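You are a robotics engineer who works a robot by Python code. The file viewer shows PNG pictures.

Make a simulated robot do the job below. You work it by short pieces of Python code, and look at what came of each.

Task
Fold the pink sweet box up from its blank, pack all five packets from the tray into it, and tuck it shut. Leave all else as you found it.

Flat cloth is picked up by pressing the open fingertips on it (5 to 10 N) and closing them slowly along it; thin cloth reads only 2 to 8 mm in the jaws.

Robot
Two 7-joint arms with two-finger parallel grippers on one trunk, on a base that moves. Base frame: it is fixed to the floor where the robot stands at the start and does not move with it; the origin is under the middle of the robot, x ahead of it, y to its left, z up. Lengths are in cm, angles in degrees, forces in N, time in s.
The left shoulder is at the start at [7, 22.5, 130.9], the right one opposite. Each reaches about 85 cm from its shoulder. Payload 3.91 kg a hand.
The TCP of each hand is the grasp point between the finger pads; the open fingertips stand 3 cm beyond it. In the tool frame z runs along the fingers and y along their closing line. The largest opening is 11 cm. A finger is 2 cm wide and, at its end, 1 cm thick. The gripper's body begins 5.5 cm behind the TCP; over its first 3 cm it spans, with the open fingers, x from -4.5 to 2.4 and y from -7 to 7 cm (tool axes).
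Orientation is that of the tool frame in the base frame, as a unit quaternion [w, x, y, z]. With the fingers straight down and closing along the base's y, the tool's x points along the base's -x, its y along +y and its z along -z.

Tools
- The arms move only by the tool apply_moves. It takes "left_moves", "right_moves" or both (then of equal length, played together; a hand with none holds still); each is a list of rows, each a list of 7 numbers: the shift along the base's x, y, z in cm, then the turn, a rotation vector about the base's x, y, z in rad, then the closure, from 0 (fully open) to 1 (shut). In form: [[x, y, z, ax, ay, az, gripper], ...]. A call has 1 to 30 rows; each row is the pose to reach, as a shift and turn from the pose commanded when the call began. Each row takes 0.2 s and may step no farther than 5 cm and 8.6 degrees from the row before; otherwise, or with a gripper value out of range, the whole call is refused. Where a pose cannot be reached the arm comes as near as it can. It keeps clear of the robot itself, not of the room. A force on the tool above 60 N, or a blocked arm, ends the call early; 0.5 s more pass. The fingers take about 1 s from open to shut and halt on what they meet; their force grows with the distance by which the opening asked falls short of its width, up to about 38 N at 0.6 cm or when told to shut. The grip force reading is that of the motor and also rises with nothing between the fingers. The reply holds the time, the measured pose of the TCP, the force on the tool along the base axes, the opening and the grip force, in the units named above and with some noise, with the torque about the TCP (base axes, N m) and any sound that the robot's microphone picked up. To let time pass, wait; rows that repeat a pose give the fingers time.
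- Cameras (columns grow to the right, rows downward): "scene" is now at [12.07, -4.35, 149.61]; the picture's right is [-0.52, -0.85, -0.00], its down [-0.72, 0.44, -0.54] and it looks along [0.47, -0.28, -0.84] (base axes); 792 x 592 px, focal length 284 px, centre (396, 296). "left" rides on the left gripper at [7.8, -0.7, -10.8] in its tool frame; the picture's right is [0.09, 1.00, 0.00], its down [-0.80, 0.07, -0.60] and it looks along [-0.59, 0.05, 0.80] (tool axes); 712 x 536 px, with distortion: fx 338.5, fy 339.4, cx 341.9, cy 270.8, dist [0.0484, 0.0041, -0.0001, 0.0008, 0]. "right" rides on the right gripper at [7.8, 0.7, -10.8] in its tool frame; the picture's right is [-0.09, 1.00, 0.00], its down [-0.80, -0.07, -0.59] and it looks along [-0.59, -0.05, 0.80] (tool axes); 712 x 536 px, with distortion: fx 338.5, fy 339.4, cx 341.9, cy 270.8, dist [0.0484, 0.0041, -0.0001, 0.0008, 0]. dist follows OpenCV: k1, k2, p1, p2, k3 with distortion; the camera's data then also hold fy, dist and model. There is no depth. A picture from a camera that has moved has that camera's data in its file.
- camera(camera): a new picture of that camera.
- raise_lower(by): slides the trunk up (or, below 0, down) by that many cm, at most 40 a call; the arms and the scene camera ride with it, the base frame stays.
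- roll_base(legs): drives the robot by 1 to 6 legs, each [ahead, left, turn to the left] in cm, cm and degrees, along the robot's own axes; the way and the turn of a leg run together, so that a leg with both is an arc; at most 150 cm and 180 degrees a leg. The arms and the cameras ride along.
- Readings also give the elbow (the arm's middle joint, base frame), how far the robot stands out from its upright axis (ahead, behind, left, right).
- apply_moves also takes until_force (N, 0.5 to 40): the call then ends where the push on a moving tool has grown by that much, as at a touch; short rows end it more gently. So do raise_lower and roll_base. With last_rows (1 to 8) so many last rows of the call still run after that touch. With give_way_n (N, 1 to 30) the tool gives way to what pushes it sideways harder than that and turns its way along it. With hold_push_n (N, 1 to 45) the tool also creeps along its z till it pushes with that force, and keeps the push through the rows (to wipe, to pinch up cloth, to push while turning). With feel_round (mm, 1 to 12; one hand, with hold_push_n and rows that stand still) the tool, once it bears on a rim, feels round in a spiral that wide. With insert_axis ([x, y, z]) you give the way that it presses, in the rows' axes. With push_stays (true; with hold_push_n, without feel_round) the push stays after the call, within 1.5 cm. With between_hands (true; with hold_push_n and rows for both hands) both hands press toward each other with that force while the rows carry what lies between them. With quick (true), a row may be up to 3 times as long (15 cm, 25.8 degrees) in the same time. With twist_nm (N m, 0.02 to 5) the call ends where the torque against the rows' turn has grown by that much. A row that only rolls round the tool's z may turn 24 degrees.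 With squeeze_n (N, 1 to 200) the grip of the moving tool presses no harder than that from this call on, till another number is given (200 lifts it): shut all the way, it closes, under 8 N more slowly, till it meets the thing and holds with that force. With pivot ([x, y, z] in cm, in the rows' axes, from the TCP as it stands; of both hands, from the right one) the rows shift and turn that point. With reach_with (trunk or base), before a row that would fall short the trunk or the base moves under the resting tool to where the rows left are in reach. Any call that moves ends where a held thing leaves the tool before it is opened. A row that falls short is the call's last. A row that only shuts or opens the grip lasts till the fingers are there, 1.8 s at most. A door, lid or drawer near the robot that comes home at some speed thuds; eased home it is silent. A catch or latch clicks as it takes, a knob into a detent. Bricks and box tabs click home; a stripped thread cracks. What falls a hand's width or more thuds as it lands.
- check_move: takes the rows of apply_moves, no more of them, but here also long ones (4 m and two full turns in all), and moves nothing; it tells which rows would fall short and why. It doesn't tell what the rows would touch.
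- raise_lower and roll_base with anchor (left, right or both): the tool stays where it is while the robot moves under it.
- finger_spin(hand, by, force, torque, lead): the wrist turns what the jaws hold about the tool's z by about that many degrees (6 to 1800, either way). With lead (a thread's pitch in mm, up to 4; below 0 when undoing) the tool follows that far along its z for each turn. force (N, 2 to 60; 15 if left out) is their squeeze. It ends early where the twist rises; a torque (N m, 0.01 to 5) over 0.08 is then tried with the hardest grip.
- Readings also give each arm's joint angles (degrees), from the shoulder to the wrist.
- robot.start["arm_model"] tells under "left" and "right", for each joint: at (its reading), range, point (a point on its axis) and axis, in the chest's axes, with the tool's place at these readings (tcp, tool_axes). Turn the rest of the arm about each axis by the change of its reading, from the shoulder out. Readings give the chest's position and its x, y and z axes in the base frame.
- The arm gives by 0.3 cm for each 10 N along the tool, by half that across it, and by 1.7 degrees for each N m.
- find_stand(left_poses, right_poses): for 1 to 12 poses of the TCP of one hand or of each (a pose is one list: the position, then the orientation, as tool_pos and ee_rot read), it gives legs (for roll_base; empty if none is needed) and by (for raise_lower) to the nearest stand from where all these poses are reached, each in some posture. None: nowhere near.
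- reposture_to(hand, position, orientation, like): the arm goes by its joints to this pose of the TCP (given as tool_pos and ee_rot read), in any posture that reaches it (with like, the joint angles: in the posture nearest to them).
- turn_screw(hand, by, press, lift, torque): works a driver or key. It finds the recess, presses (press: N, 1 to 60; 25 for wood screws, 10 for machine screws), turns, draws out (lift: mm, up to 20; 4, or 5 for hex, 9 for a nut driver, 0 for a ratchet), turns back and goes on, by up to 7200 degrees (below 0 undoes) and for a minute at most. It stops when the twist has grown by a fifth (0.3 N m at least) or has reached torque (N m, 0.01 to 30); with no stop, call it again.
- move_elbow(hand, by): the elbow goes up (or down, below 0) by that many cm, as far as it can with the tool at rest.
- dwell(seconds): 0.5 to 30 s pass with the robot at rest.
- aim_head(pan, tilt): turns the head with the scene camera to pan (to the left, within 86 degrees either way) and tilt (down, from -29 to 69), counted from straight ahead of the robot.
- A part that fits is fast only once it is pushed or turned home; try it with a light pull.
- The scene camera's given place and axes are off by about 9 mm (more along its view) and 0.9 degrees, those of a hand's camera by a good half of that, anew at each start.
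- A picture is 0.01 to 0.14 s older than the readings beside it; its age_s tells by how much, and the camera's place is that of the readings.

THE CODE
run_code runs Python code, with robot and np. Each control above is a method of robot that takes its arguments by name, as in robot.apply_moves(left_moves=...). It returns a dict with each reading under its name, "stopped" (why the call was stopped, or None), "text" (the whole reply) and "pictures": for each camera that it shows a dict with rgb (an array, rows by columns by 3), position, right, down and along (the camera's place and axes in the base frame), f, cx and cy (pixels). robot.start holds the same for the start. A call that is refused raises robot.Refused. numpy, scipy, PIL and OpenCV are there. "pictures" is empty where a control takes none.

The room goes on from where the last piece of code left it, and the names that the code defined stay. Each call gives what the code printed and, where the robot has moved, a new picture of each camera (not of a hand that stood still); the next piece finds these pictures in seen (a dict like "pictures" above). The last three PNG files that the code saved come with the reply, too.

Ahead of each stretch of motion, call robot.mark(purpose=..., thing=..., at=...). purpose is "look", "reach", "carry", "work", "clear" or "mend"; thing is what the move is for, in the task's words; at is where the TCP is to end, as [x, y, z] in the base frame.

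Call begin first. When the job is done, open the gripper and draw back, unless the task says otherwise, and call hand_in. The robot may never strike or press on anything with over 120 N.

Request:
begin()

```text
The code runs in /workdir/runs/start0.
clock: 0.0
left_tool_pos: [44.43, -0.51, 96.36]
left_ee_rot: [0.0, 0.0, 1.0, 0.002]
left_contact_force: [0.1, 0.2, 0.3]
left_wrist_torque: [0.01, 0.0, -0.02]
left_finger_gap: 10.98
left_grasp_force: 0.0
left_joint angles: [13.4, -7.3, -31.6, 99.0, 2.3, -114.1, 30.2]
left_elbow: [15.52, 17.69, 102.43]
right_tool_pos: [39.29, -47.21, 96.49]
right_ee_rot: [-0.001, 0.0, 1.0, 0.001]
right_contact_force: [-1.1, 0.3, 0.0]
right_wrist_torque: [-0.03, 0.02, -0.04]
right_finger_gap: 11.01
right_grasp_force: 0.0
right_joint angles: [-38.1, 106.3, 11.7, 101.3, -60.6, 7.2, 110.3]
right_elbow: [14.07, -51.1, 136.54]
trunk travel left (down, up): [-80.4, 13.6]
robot x, y, heading: [0.11, -0.11, 0.1]
stands out: [49.4, 26.5, 28.3, 58.4]
chest position: [0.58, -0.3, 130.9]
chest axes: [[1.0, 0.0, -0.0032], [0.0, 1.0, 0.0023], [0.0032, -0.0023, 1.0]]
head pan, tilt: [-31.3, 56.8]
at 0 s; pictures: scene, right, left
```

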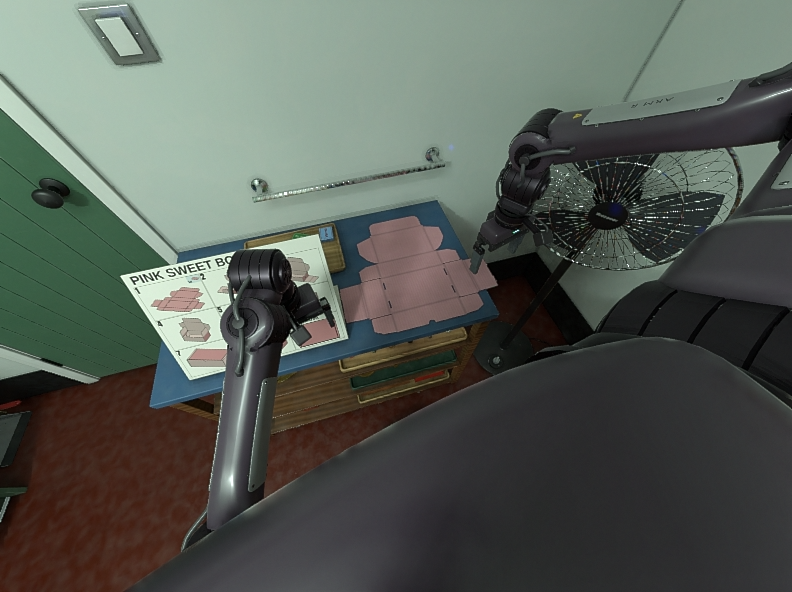

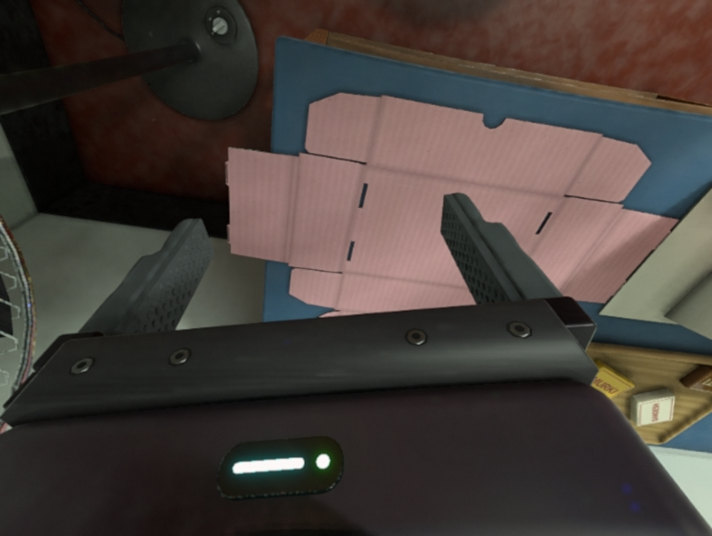

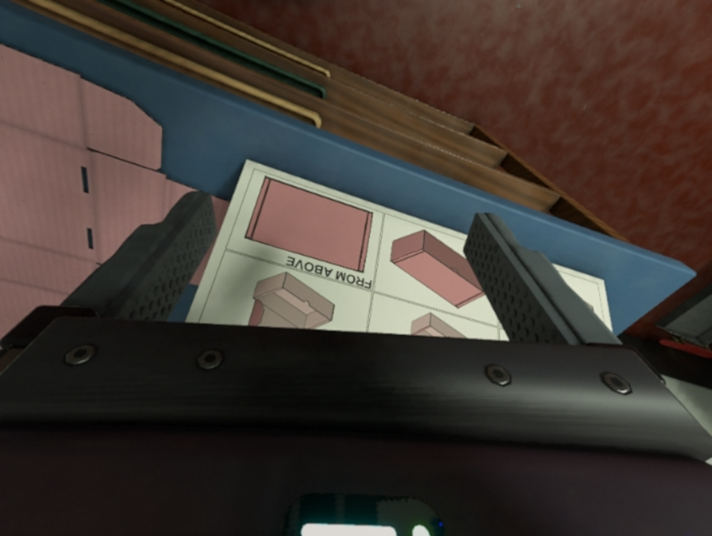

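```python
from PIL import Image
import cv2, os, json
print(robot.start.keys())
for k,v in robot.start.items():
    if k not in('pictures','text'): print(k, v)
for c,p in robot.start['pictures'].items():
    print(c, {k:(v if k!='rgb' else v.shape) for k,v in p.items()})
def crop(p, box, s, name):
    im=Image.fromarray(p['rgb'] if isinstance(p,dict) else p).crop(box)
    im=im.resize((int(im.width*s),int(im.height*s)),Image.BICUBIC); im.save(name)
P0=robot.start['pictures']
crop(P0['scene'],(110,180,520,420),3.5,'a.png')
print(os.listdir('.'))
print([m for m in dir(robot) if not m.startswith('_')])
```

```text
dict_keys(['stopped', 'text', 'clock', 'left_tool_pos', 'left_ee_rot', 'left_contact_force', 'left_wrist_torque', 'left_finger_gap', 'left_grasp_force', 'left_joint angles', 'left_elbow', 'right_tool_pos', 'right_ee_rot', 'right_contact_force', 'right_wrist_torque', 'right_finger_gap', 'right_grasp_force', 'right_joint angles', 'right_elbow', 'trunk travel left (down, up)', 'robot x, y, heading', 'stands out', 'chest position', 'chest axes', 'head pan, tilt', 'pictures', 'arm_model'])
stopped None
clock 0.0
left_tool_pos [44.43, -0.51, 96.36]
left_ee_rot [0.0, 0.0, 1.0, 0.002]
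left_contact_force [0.1, 0.2, 0.3]
left_wrist_torque [0.01, 0.0, -0.02]
left_finger_gap 10.98
left_grasp_force 0.0
left_joint angles [13.4, -7.3, -31.6, 99.0, 2.3, -114.1, 30.2]
left_elbow [15.52, 17.69, 102.43]
right_tool_pos [39.29, -47.21, 96.49]
right_ee_rot [-0.001, 0.0, 1.0, 0.001]
right_contact_force [-1.1, 0.3, 0.0]
right_wrist_torque [-0.03, 0.02, -0.04]
right_finger_gap 11.01
right_grasp_force 0.0
right_joint angles [-38.1, 106.3, 11.7, 101.3, -60.6, 7.2, 110.3]
right_elbow [14.07, -51.1, 136.54]
trunk travel left (down, up) [-80.4, 13.6]
robot x, y, heading [0.11, -0.11, 0.1]
stands out [49.4, 26.5, 28.3, 58.4]
chest position [0.58, -0.3, 130.9]
chest axes [[1.0, 0.0, -0.0032], [0.0, 1.0, 0.0023], [0.0032, -0.0023, 1.0]]
head pan, tilt [-31.3, 56.8]
arm_model {'left': {'at': [13.45, -7.3, -31.61, 99.03, 2.31, -114.14, 30.23], 'range': [[-66.0, 170.0], [-23.0, 147.0], [-147.0, 147.0], [2.0, 144.0], [-84.0, 84.0], [-115.0, 115.0], [-172.0, 172.0]], 'point': [[6.58, 15.8, 0.0], [6.58, 22.8, -0.01], [8.69, 21.64, -8.68], [15.22, 17.88, -28.39], [37.74, 3.43, -18.39], [43.64, -0.01, -15.28], [43.67, -0.03, -20.78]], 'axis': [[0.0, -1.0, 0.0023], [0.9718, 0.0005, 0.2356], [-0.2337, 0.1294, 0.9637], [-0.5349, -0.8448, -0.0163], [-0.3583, 0.2093, 0.9099], [-0.5036, -0.8639, 0.0004], [-0.0054, 0.0036, 1.0]], 'slides': [False, False, False, False, False, False, False], 'tcp': [43.74, -0.08, -34.28], 'tool_axes': [[-1.0, 0.0002, -0.0054], [0.0002, 1.0, -0.0036], [0.0054, -0.0036, -1.0]]}, 'right': {'at': [-38.14, 106.27, 11.7, 101.28, -60.56, 7.22, 110.31], 'range': [[-66.0, 170.0], [-23.0, 147.0], [-147.0, 147.0], [2.0, 144.0], [-84.0, 84.0], [-115.0, 115.0], [-172.0, 172.0]], 'point': [[6.58, -15.2, 0.08], [6.58, -22.2, 0.09], [8.13, -30.83, 2.1], [13.54, -50.87, 5.89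], [38.19, -45.82, -7.64], [38.55, -46.74, -15.08], [38.58, -46.76, -20.58]], 'axis': [[0.0, -1.0, 0.0023], [-0.7884, 0.0014, 0.6151], [0.1723, -0.9594, 0.2231], [0.4184, 0.2763, 0.8652], [0.3434, -0.93, 0.131], [0.9379, 0.3468, 0.0038], [0.0054, -0.0037, -1.0]], 'slides': [False, False, False, False, False, False, False], 'tcp': [38.66, -46.81, -34.08], 'tool_axes': [[-1.0, 0.0002, -0.0054], [0.0002, 1.0, -0.0037], [0.0054, -0.0037, -1.0]]}}
scene {'position': array([ 12.07,  -4.35, 149.61]), 'right': array([-5.192e-01, -8.547e-01, -3.000e-04]), 'down': array([-0.7171,  0.4358, -0.544 ]), 'along': array([ 0.4651, -0.2822, -0.8391]), 'f': 284.2, 'cx': 396.0, 'cy': 296.0, 'age_s': 0.022, 'rgb': (592, 792, 3)}
right {'position': array([ 31.49, -46.51, 107.22]), 'right': array([ 8.720e-02,  9.962e-01, -3.000e-04]), 'down': array([ 0.8023, -0.0701,  0.5928]), 'along': array([ 0.5905, -0.0519, -0.8053]), 'f': 338.5, 'cx': 341.9, 'cy': 270.8, 'fy': 339.4, 'dist': array([ 0.0484,  0.0041, -0.0001,  0.0008,  0.    ]), 'model': 'radial', 'age_s': 0.032, 'rgb': (536, 712, 3)}
left {'position': array([ 36.53,  -1.18, 107.18]), 'right': array([-8.760e-02,  9.961e-01,  1.000e-04]), 'down': array([0.8019, 0.0705, 0.5933]), 'along': array([ 0.591 ,  0.0521, -0.8049]), 'f': 338.5, 'cx': 341.9, 'cy': 270.8, 'fy': 339.4, 'dist': array([ 0.0484,  0.0041, -0.0001,  0.0008,  0.    ]), 'model': 'radial', 'age_s': 0.034, 'rgb': (536, 712, 3)}
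['now.json', '.link', '.new', 'a.png', '.mark', '.shown', 'printed.txt', 'pics']
['Refused', 'start']
at 0 s; pictures: a.png
```

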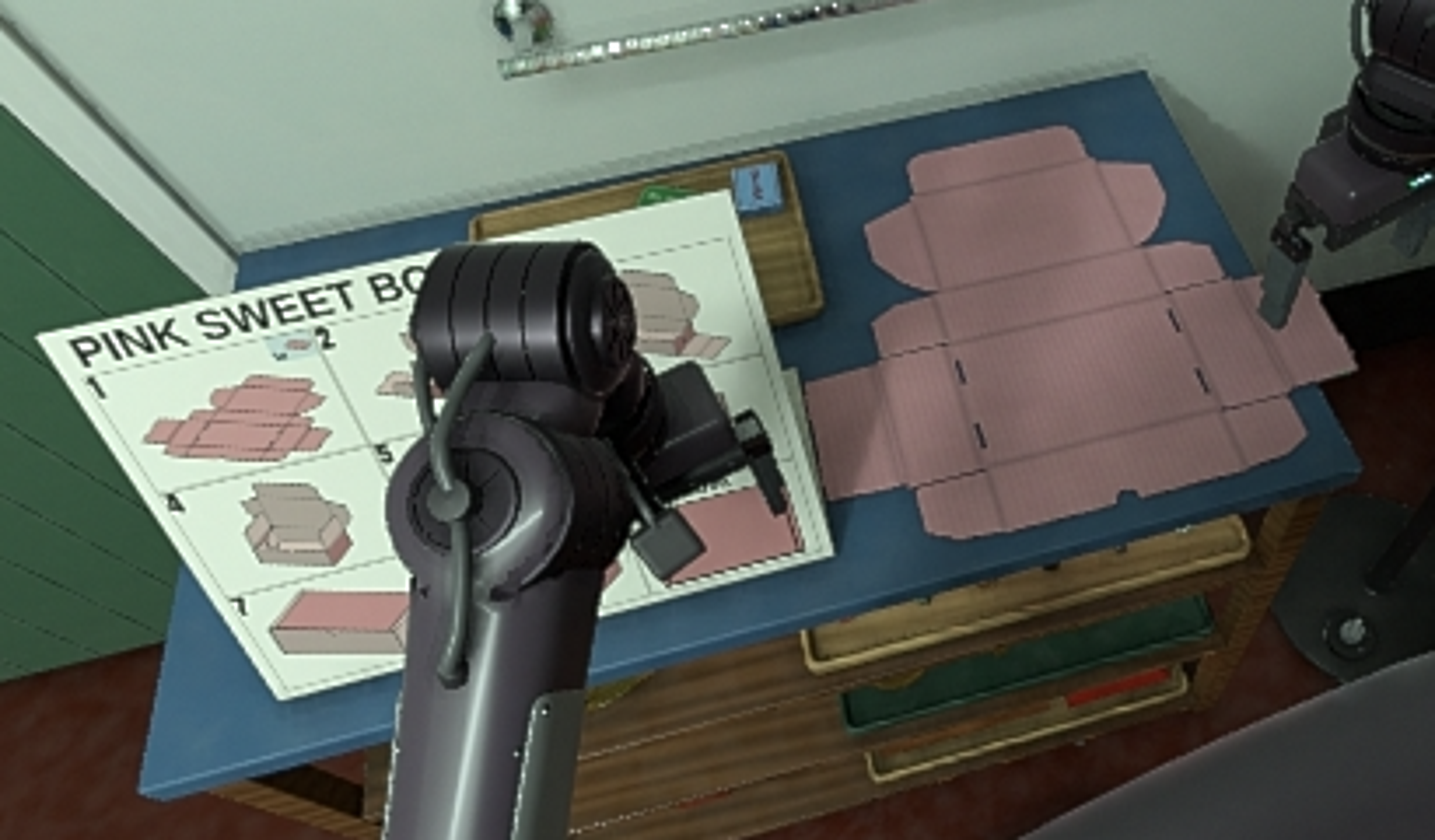

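```python
from scipy.spatial.transform import Rotation as Rot
def ray(p,u,v):
    if 'dist' in p and p.get('dist') is not None:
        K=np.array([[p['f'],0,p['cx']],[0,p.get('fy',p['f']),p['cy']],[0,0,1.]])
        x,y=cv2.undistortPoints(np.array([[[u,v]]],float),K,np.array(p['dist'],float))[0,0]
    else:
        x,y=(u-p['cx'])/p['f'],(v-p['cy'])/p['f']
    d=x*np.array(p['right'])+y*np.array(p['down'])+np.array(p['along'])
    return np.array(p['position'],float), d/np.linalg.norm(d)
def proj(p,X):
    X=np.atleast_2d(np.array(X,float))-np.array(p['position'])
    c=np.stack([X@p['right'],X@p['down'],X@p['along']],1)
    x,y=c[:,0]/c[:,2],c[:,1]/c[:,2]
    if 'dist' in p and p.get('dist') is not None:
        k1,k2,p1,p2,k3=p['dist']; r2=x*x+y*y; g=1+k1*r2+k2*r2*r2+k3*r2**3
        x,y=x*g+2*p1*x*y+p2*(r2+2*x*x), y*g+p1*(r2+2*y*y)+2*p2*x*y
    return np.stack([x*p['f']+p['cx'],y*p.get('fy',p['f'])+p['cy']],1)
def onz(p,u,v,z):
    o,d=ray(p,u,v); return o+d*(z-o[2])/d[2]
def tri(*obs):
    A=np.zeros((3,3));b=np.zeros(3);R=[]
    for p,u,v in obs:
        o,d=ray(p,u,v);M=np.eye(3)-np.outer(d,d);A+=M;b+=M@o;R.append((o,M))
    X=np.linalg.solve(A,b)
    return X,[float(np.linalg.norm(M@(X-o))) for o,M in R]
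from PIL import ImageDraw
def gcrop(p,box,s,name,step=20,pts=None,gain=1.0):
    a=p['rgb'] if isinstance(p,dict) else p
    a=np.clip(a.astype(float)*gain,0,255).astype(np.uint8)
    im=Image.fromarray(a).crop(box); im=im.resize((int(im.width*s),int(im.height*s)),Image.BICUBIC)
    d=ImageDraw.Draw(im)
    if step:
        for x in range((box[0]//step+1)*step,box[2],step):
            X=(x+.5-box[0])*s; d.line([(X,0),(X,8)],fill=(255,255,0)); d.text((X+2,8),str(x),fill=(255,255,0))
        for y in range((box[1]//step+1)*step,box[3],step):
            Y=(y+.5-box[1])*s; d.line([(0,Y),(8,Y)],fill=(255,255,0)); d.text((10,Y-4),str(y),fill=(255,255,0))
    if pts is not None:
        for u,v in pts:
            X=(u+.5-box[0])*s;Y=(v+.5-box[1])*s; d.ellipse([X-2,Y-2,X+2,Y+2],outline=(0,255,0))
    im.save(name)
np.set_printoptions(precision=2,suppress=True,linewidth=160)
def avg(cam,n=6):
    ps=[robot.camera(camera=cam) for _ in range(n)]
    ps=[q['pictures'][cam] for q in ps]
    p=dict(ps[-1]); p['rgb']=np.mean([q['rgb'].astype(float) for q in ps],0).round().astype(np.uint8); return p
S0=avg('scene');R0=avg('right');L0=avg('left')
gcrop(S0,(330,200,510,350),7,'a.png',10)
gcrop(R0,(210,60,712,460),2.6,'b.png',20,gain=1.3)
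gcrop(L0,(0,20,640,360),2.2,'c.png',20,gain=1.3)
```

```text
at 0 s; pictures: a.png, b.png, c.png
```

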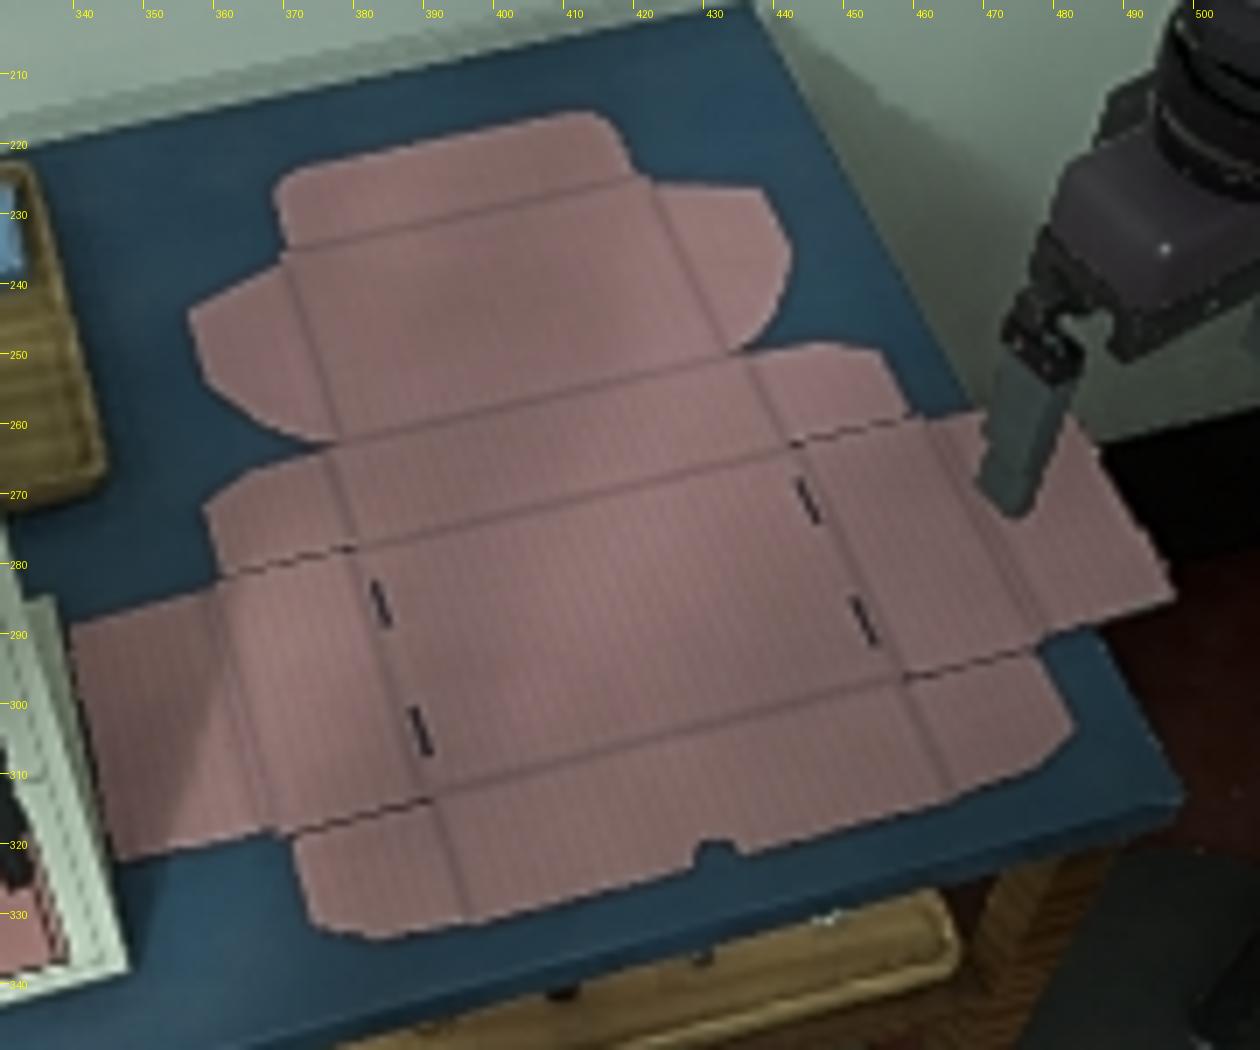

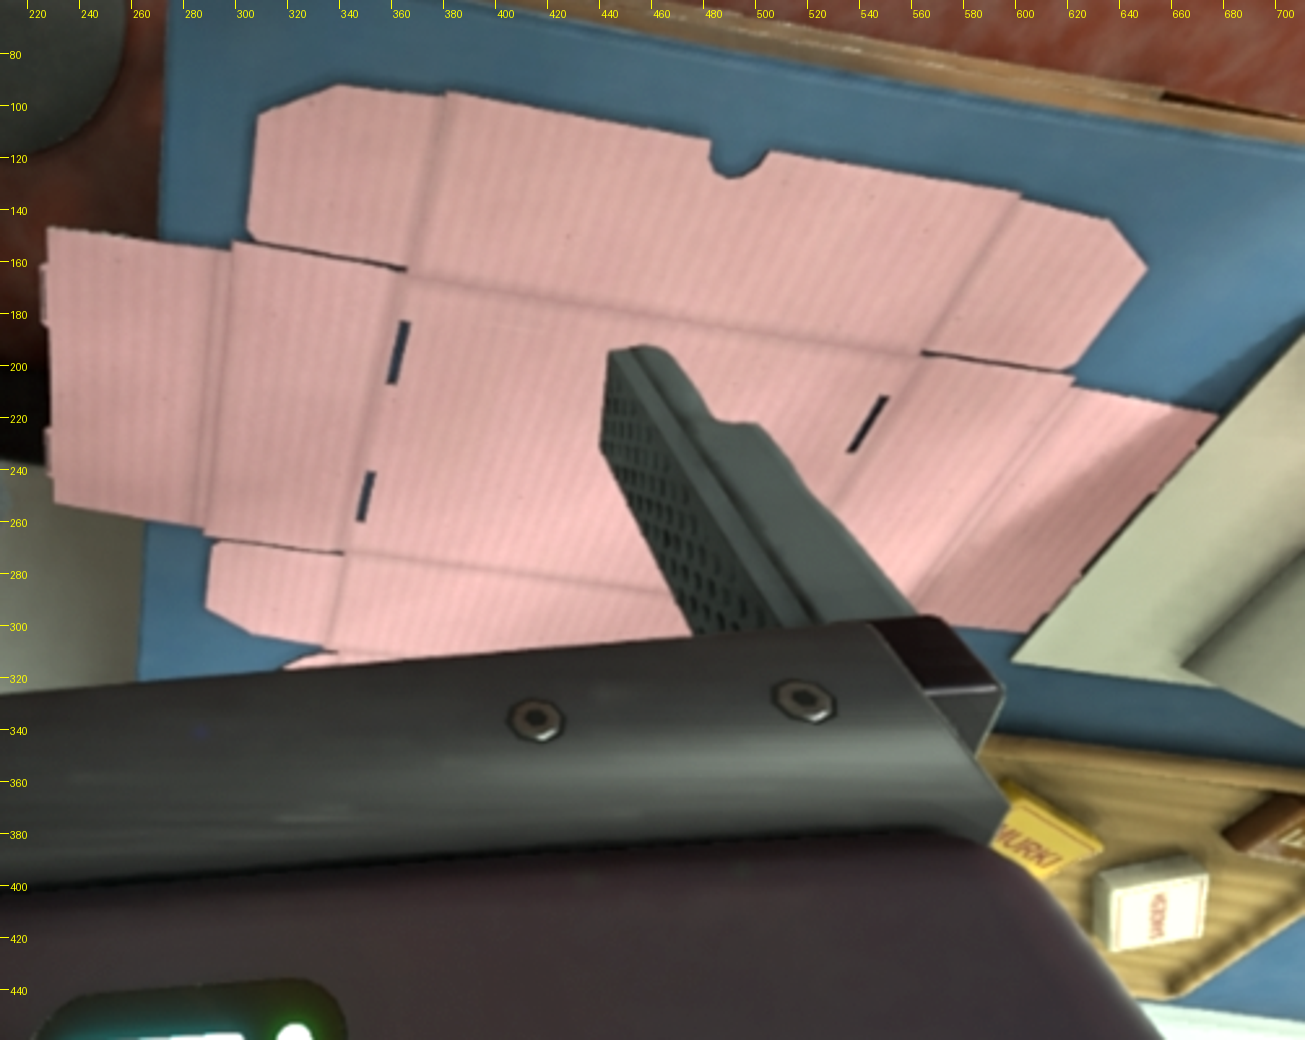

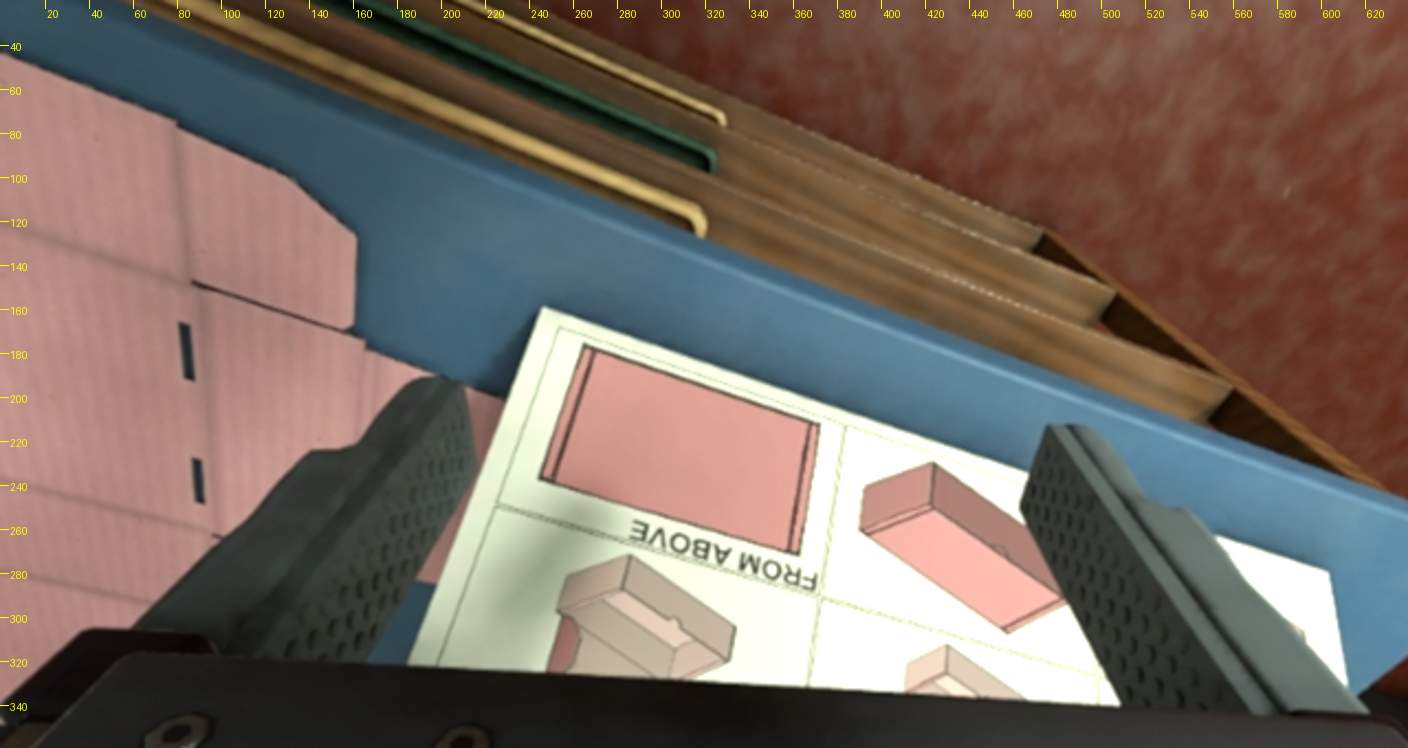

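```python
def Z(p,box,s): return lambda X,Y:(p,box[0]+X/s-.5,box[1]+Y/s-.5)
s=Z(S0,(330,200),7); r=Z(R0,(210,60),2.6); l=Z(L0,(0,20),2.2)
F={'RF0':[s(875,645),r(405,322)],'RF1':[s(855,597),r(392,384)],'RB0':[s(818,524),r(371,472)],'RB1':[s(799,478),r(361,521)],
'LF0':[s(429,756),r(885,397),l(184,323)],'LF1':[s(413,706),r(851,452),l(190,380)],'LB0':[s(387,628),l(197,459)],'LB1':[s(375,581),l(200,503)],
'FR':[s(905,679),r(407,269)],'BR':[s(790,446),r(344,553)],'FL':[s(433,799),r(921,352),l(192,283)],
'FWL':[s(472,922),r(1020,194),l(177,122)]}
for k,v in F.items():
    print(k,*tri(*v))
    if len(v)==3: print('   hands',*tri(*v[1:]))
```

```text
RF0 [ 44.41 -45.37  76.21] [0.254412707935875, 0.2544127079358672]
RF1 [ 46.76 -46.    76.5 ] [0.3060762444548656, 0.3060762444548861]
RB0 [ 50.93 -47.12  76.2 ] [0.4460708113917756, 0.44607081139178373]
RB1 [ 53.31 -47.76  76.43] [0.5581308125545487, 0.5581308125545679]
LF0 [ 50.84 -25.8   73.58] [0.6752063942797739, 0.47870579392237816, 0.33324967141710843]
   hands [ 50.7  -25.52  73.29] [0.18883760878412353, 0.18883760878411812]
LF1 [ 53.49 -26.49  73.58] [0.6745867823249994, 0.558835082512188, 0.32616458014569094]
   hands [ 53.38 -26.2   73.3 ] [0.27470897741856726, 0.27470897741857586]
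LB0 [ 59.17 -28.7   71.85] [0.1918295605778369, 0.19182956057784856]
LB1 [ 62.1  -29.68  71.58] [0.11743329301017483, 0.11743329301017791]
FR [ 42.26 -45.23  76.56] [0.16019241020667524, 0.16019241020666822]
BR [ 55.24 -48.69  76.1 ] [0.6022268622248169, 0.602226862224822]
FL [ 48.99 -24.89  73.47] [0.6288311998147234, 0.46939920622185793, 0.3323025479442689]
   hands [ 48.87 -24.61  73.18] [0.21090003512355587, 0.21090003512355485]
FWL [ 43.02 -23.3   73.41] [0.6406107483009749, 0.31727947794482614, 0.41055714350507805]
   hands [ 42.87 -23.02  73.08] [0.05626183685546367, 0.05626183685545075]
at 0 s; pictures: none, as the robot has not moved
```

```python
S0=avg('scene',16)
def rect(p,quad,W,H,name):
    M=cv2.getPerspectiveTransform(np.float32(quad),np.float32([[0,0],[W,0],[W,H],[0,H]]))
    im=cv2.warpPerspective(p['rgb'],M,(W,H),flags=cv2.INTER_CUBIC); Image.fromarray(im).save(name); return im
rect(S0,[(120,275),(318.5,234),(348,338.5),(189.5,380)],1400,1000,'a.png')
def topview(p,z,x0,x1,y0,y1,s,name=None,gain=1.0,grid=5):
    # picture: up = +x, left = +y
    xs=np.arange(x1,x0,-1/s); ys=np.arange(y1,y0,-1/s)
    X,Y=np.meshgrid(xs,ys,indexing='ij')
    uv=proj(p,np.stack([X.ravel(),Y.ravel(),np.full(X.size,z)],1)).reshape(X.shape+(2,)).astype(np.float32)
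    im=cv2.remap(p['rgb'],uv[...,0],uv[...,1],cv2.INTER_CUBIC)
    im=np.clip(im*gain,0,255).astype(np.uint8)
    I=Image.fromarray(im); d=ImageDraw.Draw(I)
    if grid:
        for x in np.arange(np.ceil(x0/grid)*grid,x1,grid):
            d.line([(0,(x1-x)*s),(10,(x1-x)*s)],fill=(255,255,0)); d.text((12,(x1-x)*s-5),'%g'%x,fill=(255,255,0))
        for y in np.arange(np.ceil(y0/grid)*grid,y1,grid):
            d.line([((y1-y)*s,0),((y1-y)*s,10)],fill=(255,255,0)); d.text(((y1-y)*s+2,10),'%g'%y,fill=(255,255,0))
    if name: I.save(name)
    return I
topview(S0,74,20,110,-75,50,11,'b.png',1.3)
```

```text
at 0 s; pictures: a.png, b.png
```

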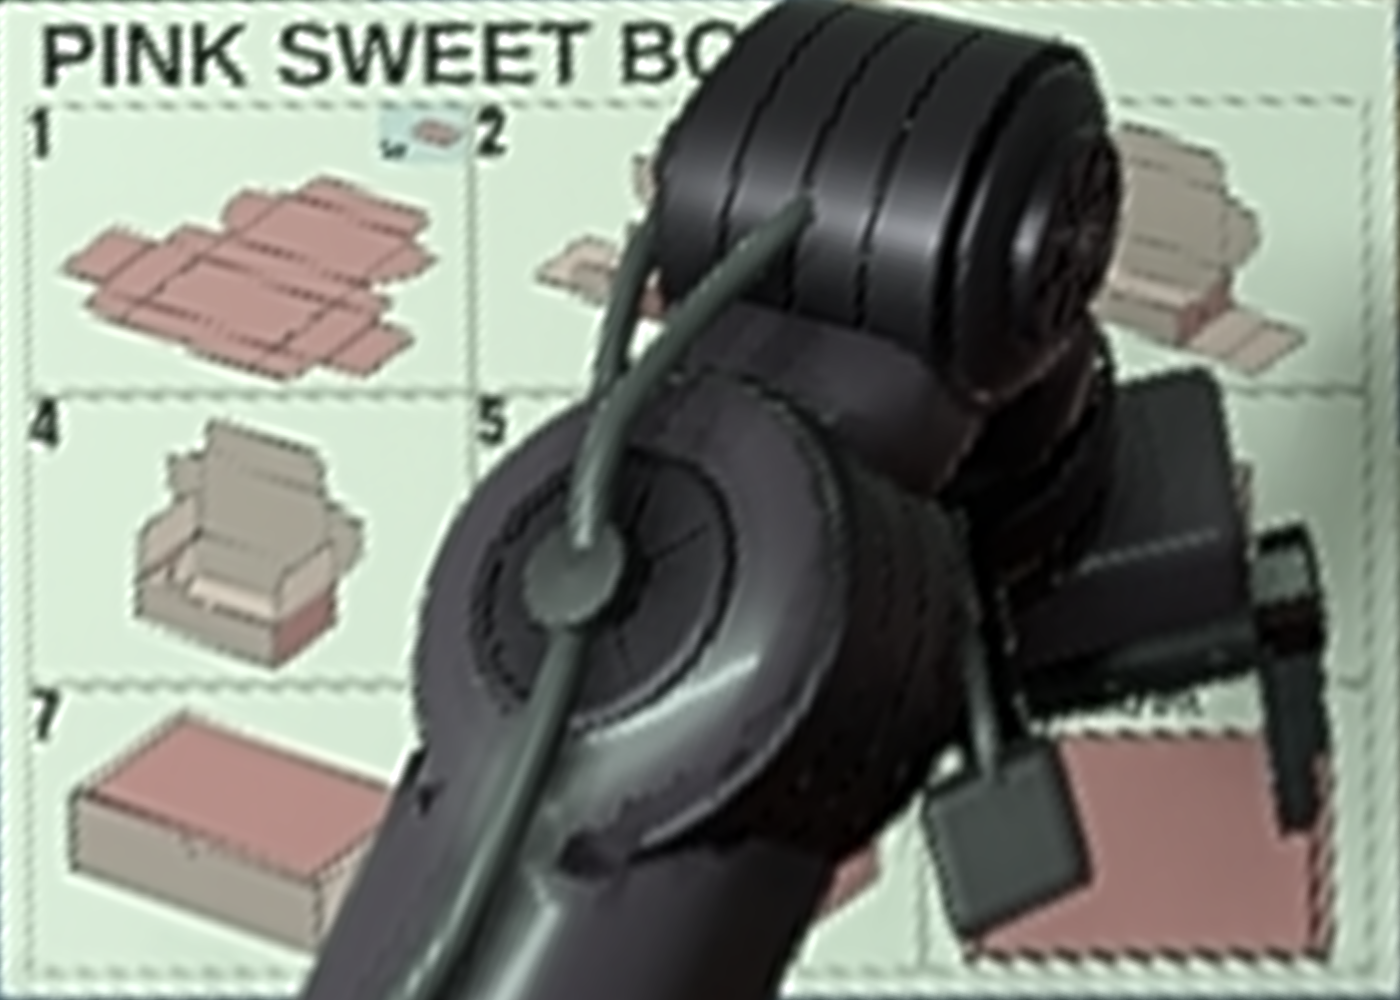

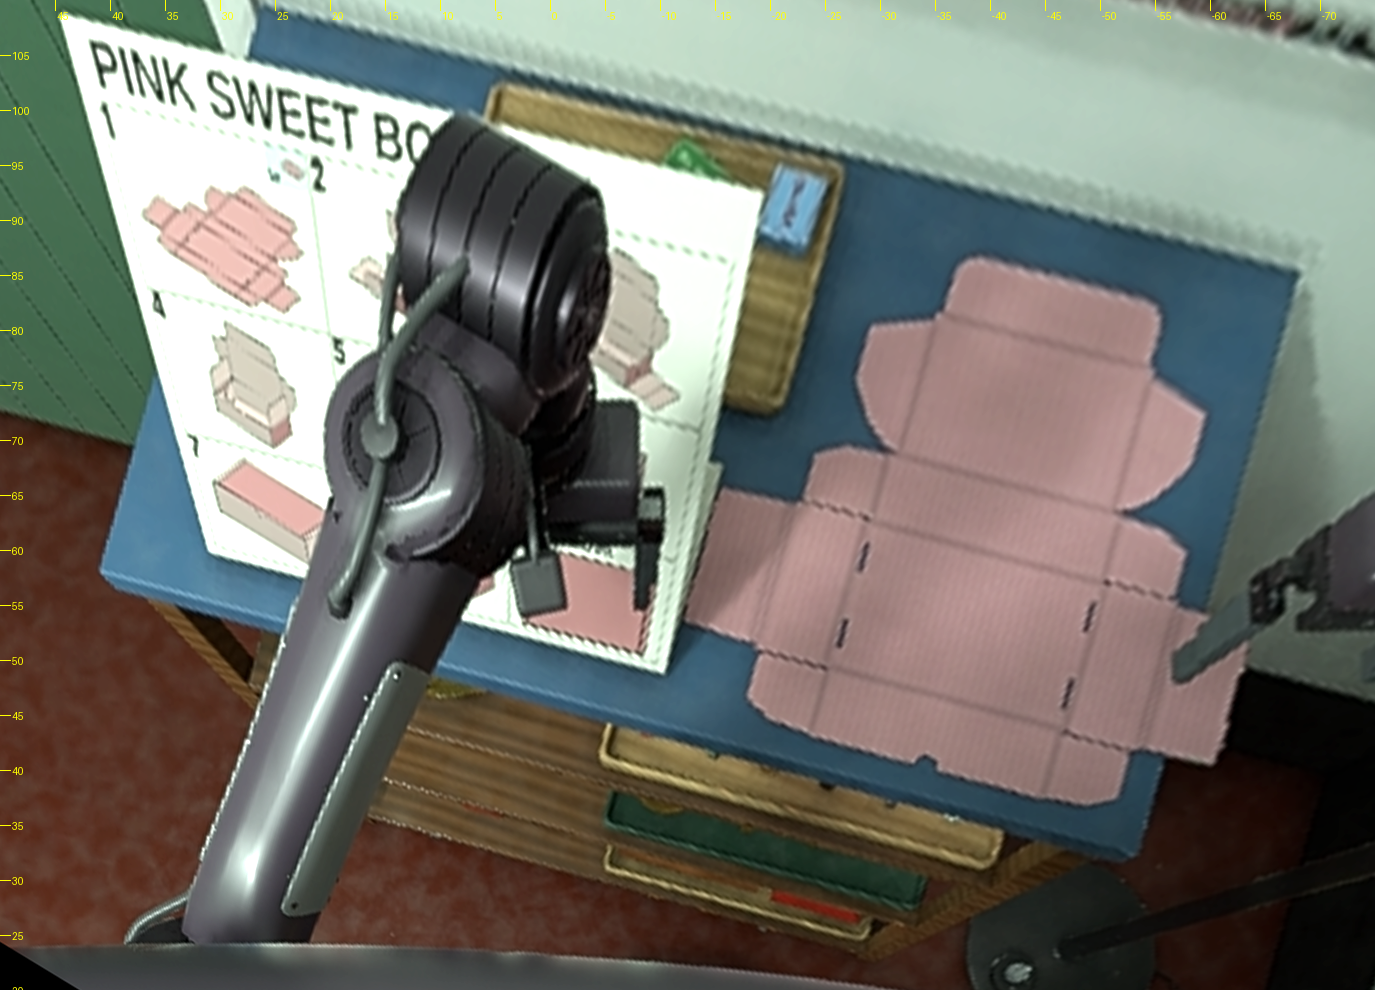

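```python
AM=robot.start['arm_model']
def q2R(q): return Rot.from_quat([q[1],q[2],q[3],q[0]]).as_matrix()
def R2q(R):
    q=Rot.from_matrix(R).as_quat(); return [q[3],q[0],q[1],q[2]]
def rv(v): return Rot.from_rotvec(v).as_matrix()
def fk(hand,q):
    m=AM[hand]; R=np.eye(3); t=np.zeros(3); pts=[]; axs=[]
    for i in range(7):
        a=np.array(m['axis'][i]); a=a/np.linalg.norm(a); p=np.array(m['point'][i])
        pts.append(R@p+t); axs.append(R@a)
        Ri=rv(a*np.radians(q[i]-m['at'][i])); t=t+R@(p-Ri@p); R=R@Ri
    return R@np.array(m['tcp'])+t, R@np.array(m['tool_axes']).T, np.array(pts), np.array(axs)
for h in('left','right'):
    p,R,pts,ax=fk(h,AM[h]['at']); print(np.linalg.norm(np.diff(np.vstack([pts,p]),axis=0),axis=1))
r_=robot.check_move(right_moves=[[0,15,0,0,0,0,0]]); print(r_)
print(robot.find_stand(left_poses=[[55,-35,80,0,0,1,0]],right_poses=[[42,-36,80,0,0,1,0]]))
gcrop(S0,(480,110,792,400),4,'a.png',20)
gcrop(R0,(0,0,300,440),2.5,'b.png',20,gain=1.5)
gcrop(R0,(560,200,712,536),4,'c.png',20,gain=1.2)
```

```text
[ 7.    9.   21.1  28.56  7.5   5.5  13.5 ]
[ 7.    9.   21.1  28.57  7.51  5.5  13.5 ]
{'stopped': None, 'text': 'every row is in reach', 'every row is in reach': '', 'pictures': {}}
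{'stopped': None, 'text': 'legs: [[7.5, -15.0, 0.0], [0.0, 0.0, -15.0]]\nby: -30.0', 'legs': [[7.5, -15.0, 0.0], [0.0, 0.0, -15.0]], 'by': -30.0, 'pictures': {}}
at 0 s; pictures: scene, a.png, b.png, c.png
```

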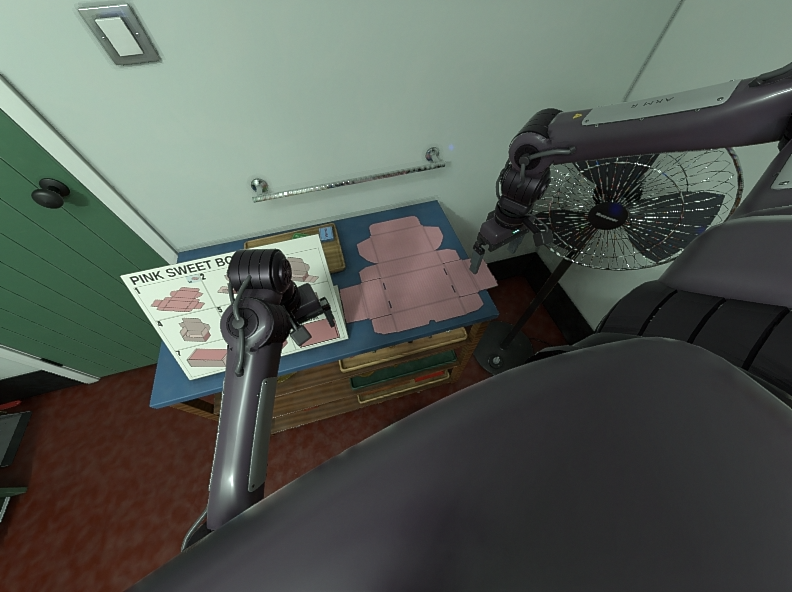

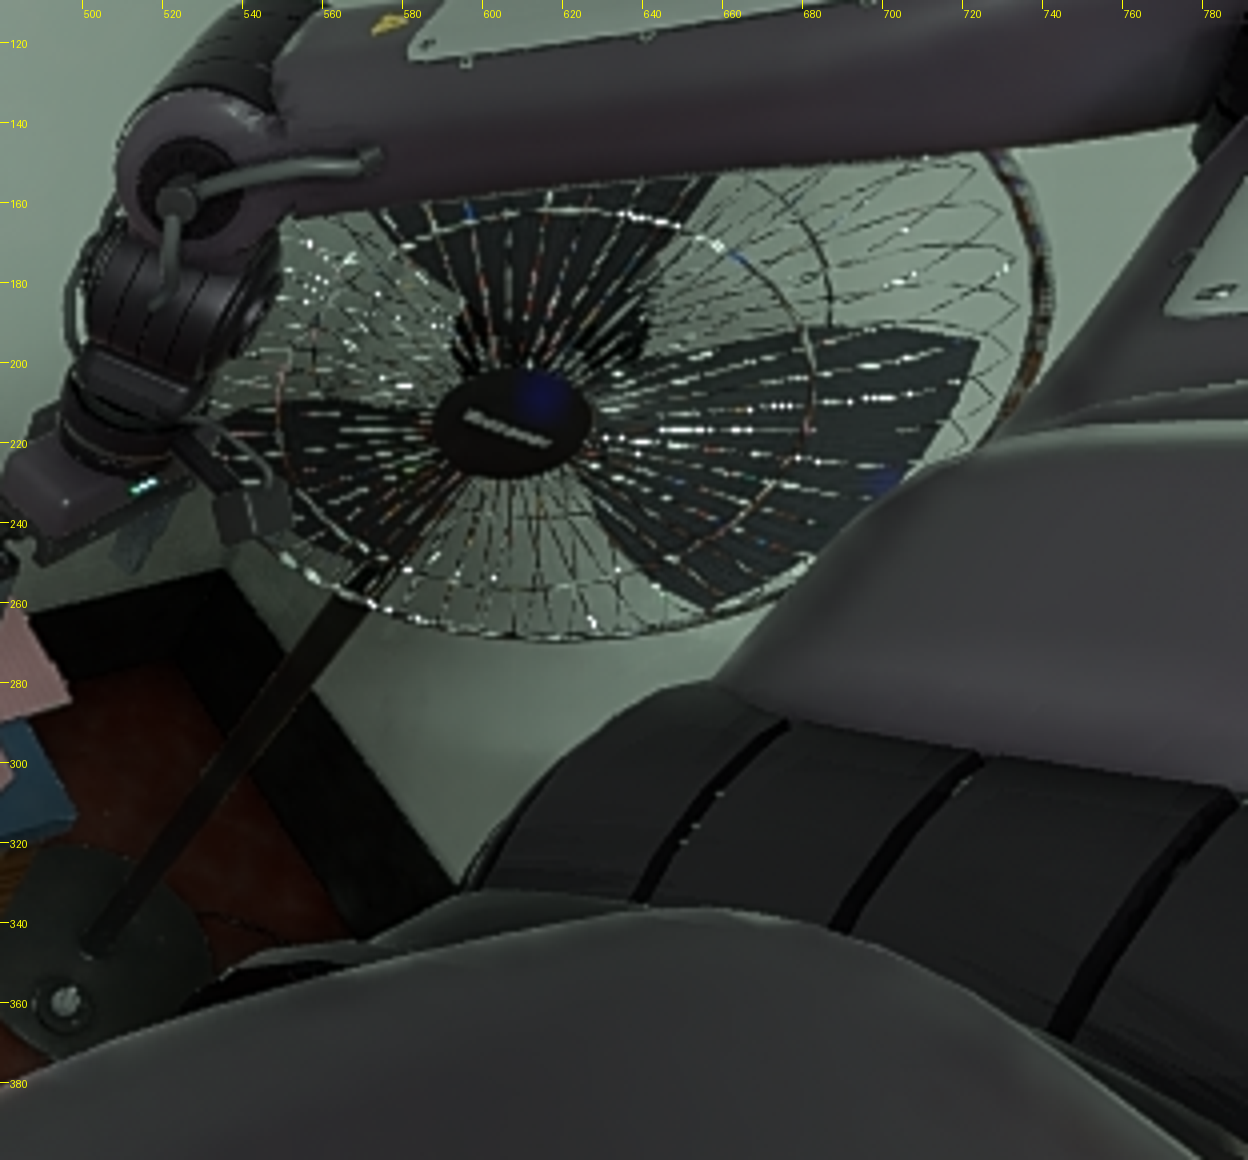

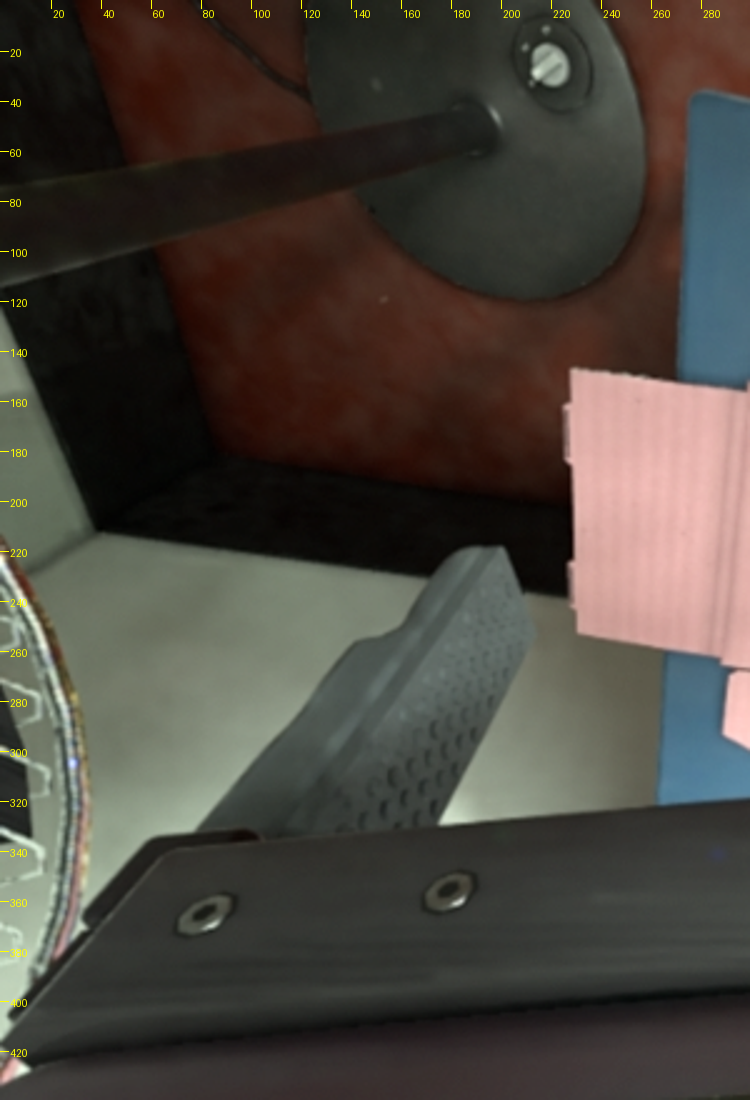

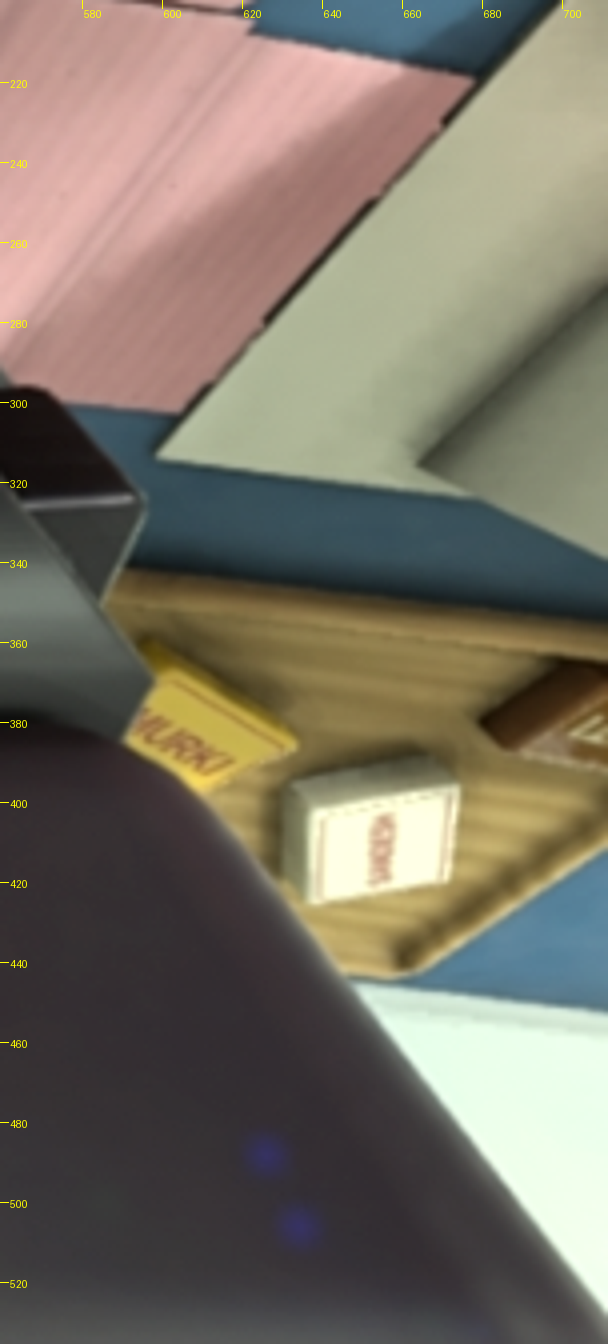

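```python
from scipy.optimize import least_squares
TH=np.radians(-15.5)
Rb=rv([0,0,TH])
B=lambda X:np.array(X)@Rb
s=Z(S0,(480,110),4); r=Z(R0,(0,0),2.5)
obs=[s(*a) for a in[(1040,290),(1030,220),(995,155),(1020,390),(700,618),(560,638),(400,613),(300,565)]]+[r(*a) for a in[(10,560),(45,625),(75,740),(78,830),(62,935)]]
def res(x):
    c=x[:3]; n=np.array([np.cos(x[4])*np.cos(x[3]),np.cos(x[4])*np.sin(x[3]),np.sin(x[4])]); out=[]
    for o in obs:
        O,d=ray(*o); X=O+d*((c-O)@n)/(d@n); out.append(np.linalg.norm(X-c)-x[5])
    return out
f=least_squares(res,[33,-80,100,2,0,20]); print(f.x, np.degrees(f.x[3:5]), B(f.x[:3]), f.fun)
print('pole',B(tri(s(92,948),r(478,124))[0]))
# bench corners
for n,uv in dict(FL=(150.5,405.5),FR=(498.5,313),BR=(436.5,200.3),BL=(178,252)).items(): print(n,B(onz(S0,*uv,74)))
print('sheet low',B(onz(S0,189.5,380,74.5)),B(onz(S0,348,338.5,74.5)))
for z in (88,90,92,94,96): print(z,B(onz(S0,120,275,z)),B(onz(S0,318.5,234,z)))
for z in (100,104,108): print('rail',z,B(onz(S0,258,185,z)),B(onz(S0,433,154,z)),B(onz(S0,254,199,z)),B(onz(S0,448,165,z)))
print(B([44.43,-.5,96]),B([39.3,-47.2,96]))
```

```text
[  47.45 -118.98   76.89    1.95   -0.1    34.07] [111.51  -5.51] [  77.52 -101.98   76.89] [ 0.    0.02 -0.12  0.1  -0.21  0.37 -0.07 -0.97  0.99  0.36 -0.51 -0.43  0.45]
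pole [ 56.09 -72.49   5.4 ]
FL [45.06 54.68 74.  ]
FR [ 45.51 -42.69  74.  ]
BR [100.02 -42.65  74.  ]
BL [98.68 54.66 74.  ]
sheet low [49.05 45.55 74.5 ] [49.42  3.04 74.5 ]
88 [78.16 58.44 88.  ] [78.98  4.59 88.  ]
90 [76.04 56.51 90.  ] [76.84  4.41 90.  ]
92 [73.92 54.59 92.  ] [74.69  4.23 92.  ]
94 [71.8  52.66 94.  ] [72.54  4.05 94.  ]
96 [69.67 50.73 96.  ] [70.39  3.87 96.  ]
rail 100 [ 89.69  17.29 100.  ] [ 90.76 -34.81 100.  ] [ 83.8   18.42 100.  ] [ 84.13 -37.13 100.  ]
rail 104 [ 83.49  15.81 104.  ] [ 84.48 -32.08 104.  ] [ 78.08  16.86 104.  ] [ 78.38 -34.22 104.  ]
rail 108 [ 77.29  14.34 108.  ] [ 78.19 -29.35 108.  ] [ 72.35  15.29 108.  ] [ 72.62 -31.3  108.  ]
[42.95 11.39 96.  ] [ 50.48 -34.98  96.  ]
at 0 s; pictures: none, as the robot has not moved
```

```python
pole=tri(s(92,948),r(478,124))[0]
def res(x,use):
    az,el,d,z,rad,hb=x; n=np.array([np.cos(el)*np.cos(az),np.cos(el)*np.sin(az),np.sin(el)])
    c=np.array([pole[0],pole[1],z])+d*n; out=[]
    a=np.cross(n,[0,0,1]);a/=np.linalg.norm(a);b=np.cross(n,a);t=np.linspace(0,2*np.pi,1500)[:,None]
    ring=c+rad*(np.cos(t)*a+np.sin(t)*b)
    for o in obs[:use]:
        O,dd=ray(*o); V=ring-O; V/=np.linalg.norm(V,axis=1)[:,None]; out.append(np.min(np.linalg.norm(V-dd,axis=1))*300)
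    out+=list(proj(S0,c+hb*n)[0]-[608,215])
    return out+[(hb-5)*.3,(d-9)*.2]
for use in(8,13):
    f=least_squares(res,[1.9,0,9,100,20,5],args=(use,),diff_step=1e-3); x=f.x; print(x,np.degrees(x[:2])+[15.5,0],f.fun)
    az,el,d,z,rad,hb=x; n=np.array([np.cos(el)*np.cos(az),np.cos(el)*np.sin(az),np.sin(el)]); print(B(np.array([pole[0],pole[1],z])+d*n))
```

```text
[  1.99   0.     1.66 100.32  21.15   4.12] [129.47   0.  ] [ 0.11  0.1   0.09  0.24  0.41  0.19  0.09  0.1   0.25  0.13 -0.26 -1.47]
[ 55.03 -71.2  100.32]
[ 2.12 -0.06  0.13 97.9  22.83  1.87] [137.08  -3.43] [ 0.51  0.15  0.44  0.11  1.09  0.74  2.08  4.65  2.34  1.52  0.4   0.9   0.4  -1.29 -0.06 -0.94 -1.77]
[ 55.99 -72.4   97.9 ]
at 0 s; pictures: none, as the robot has not moved
```

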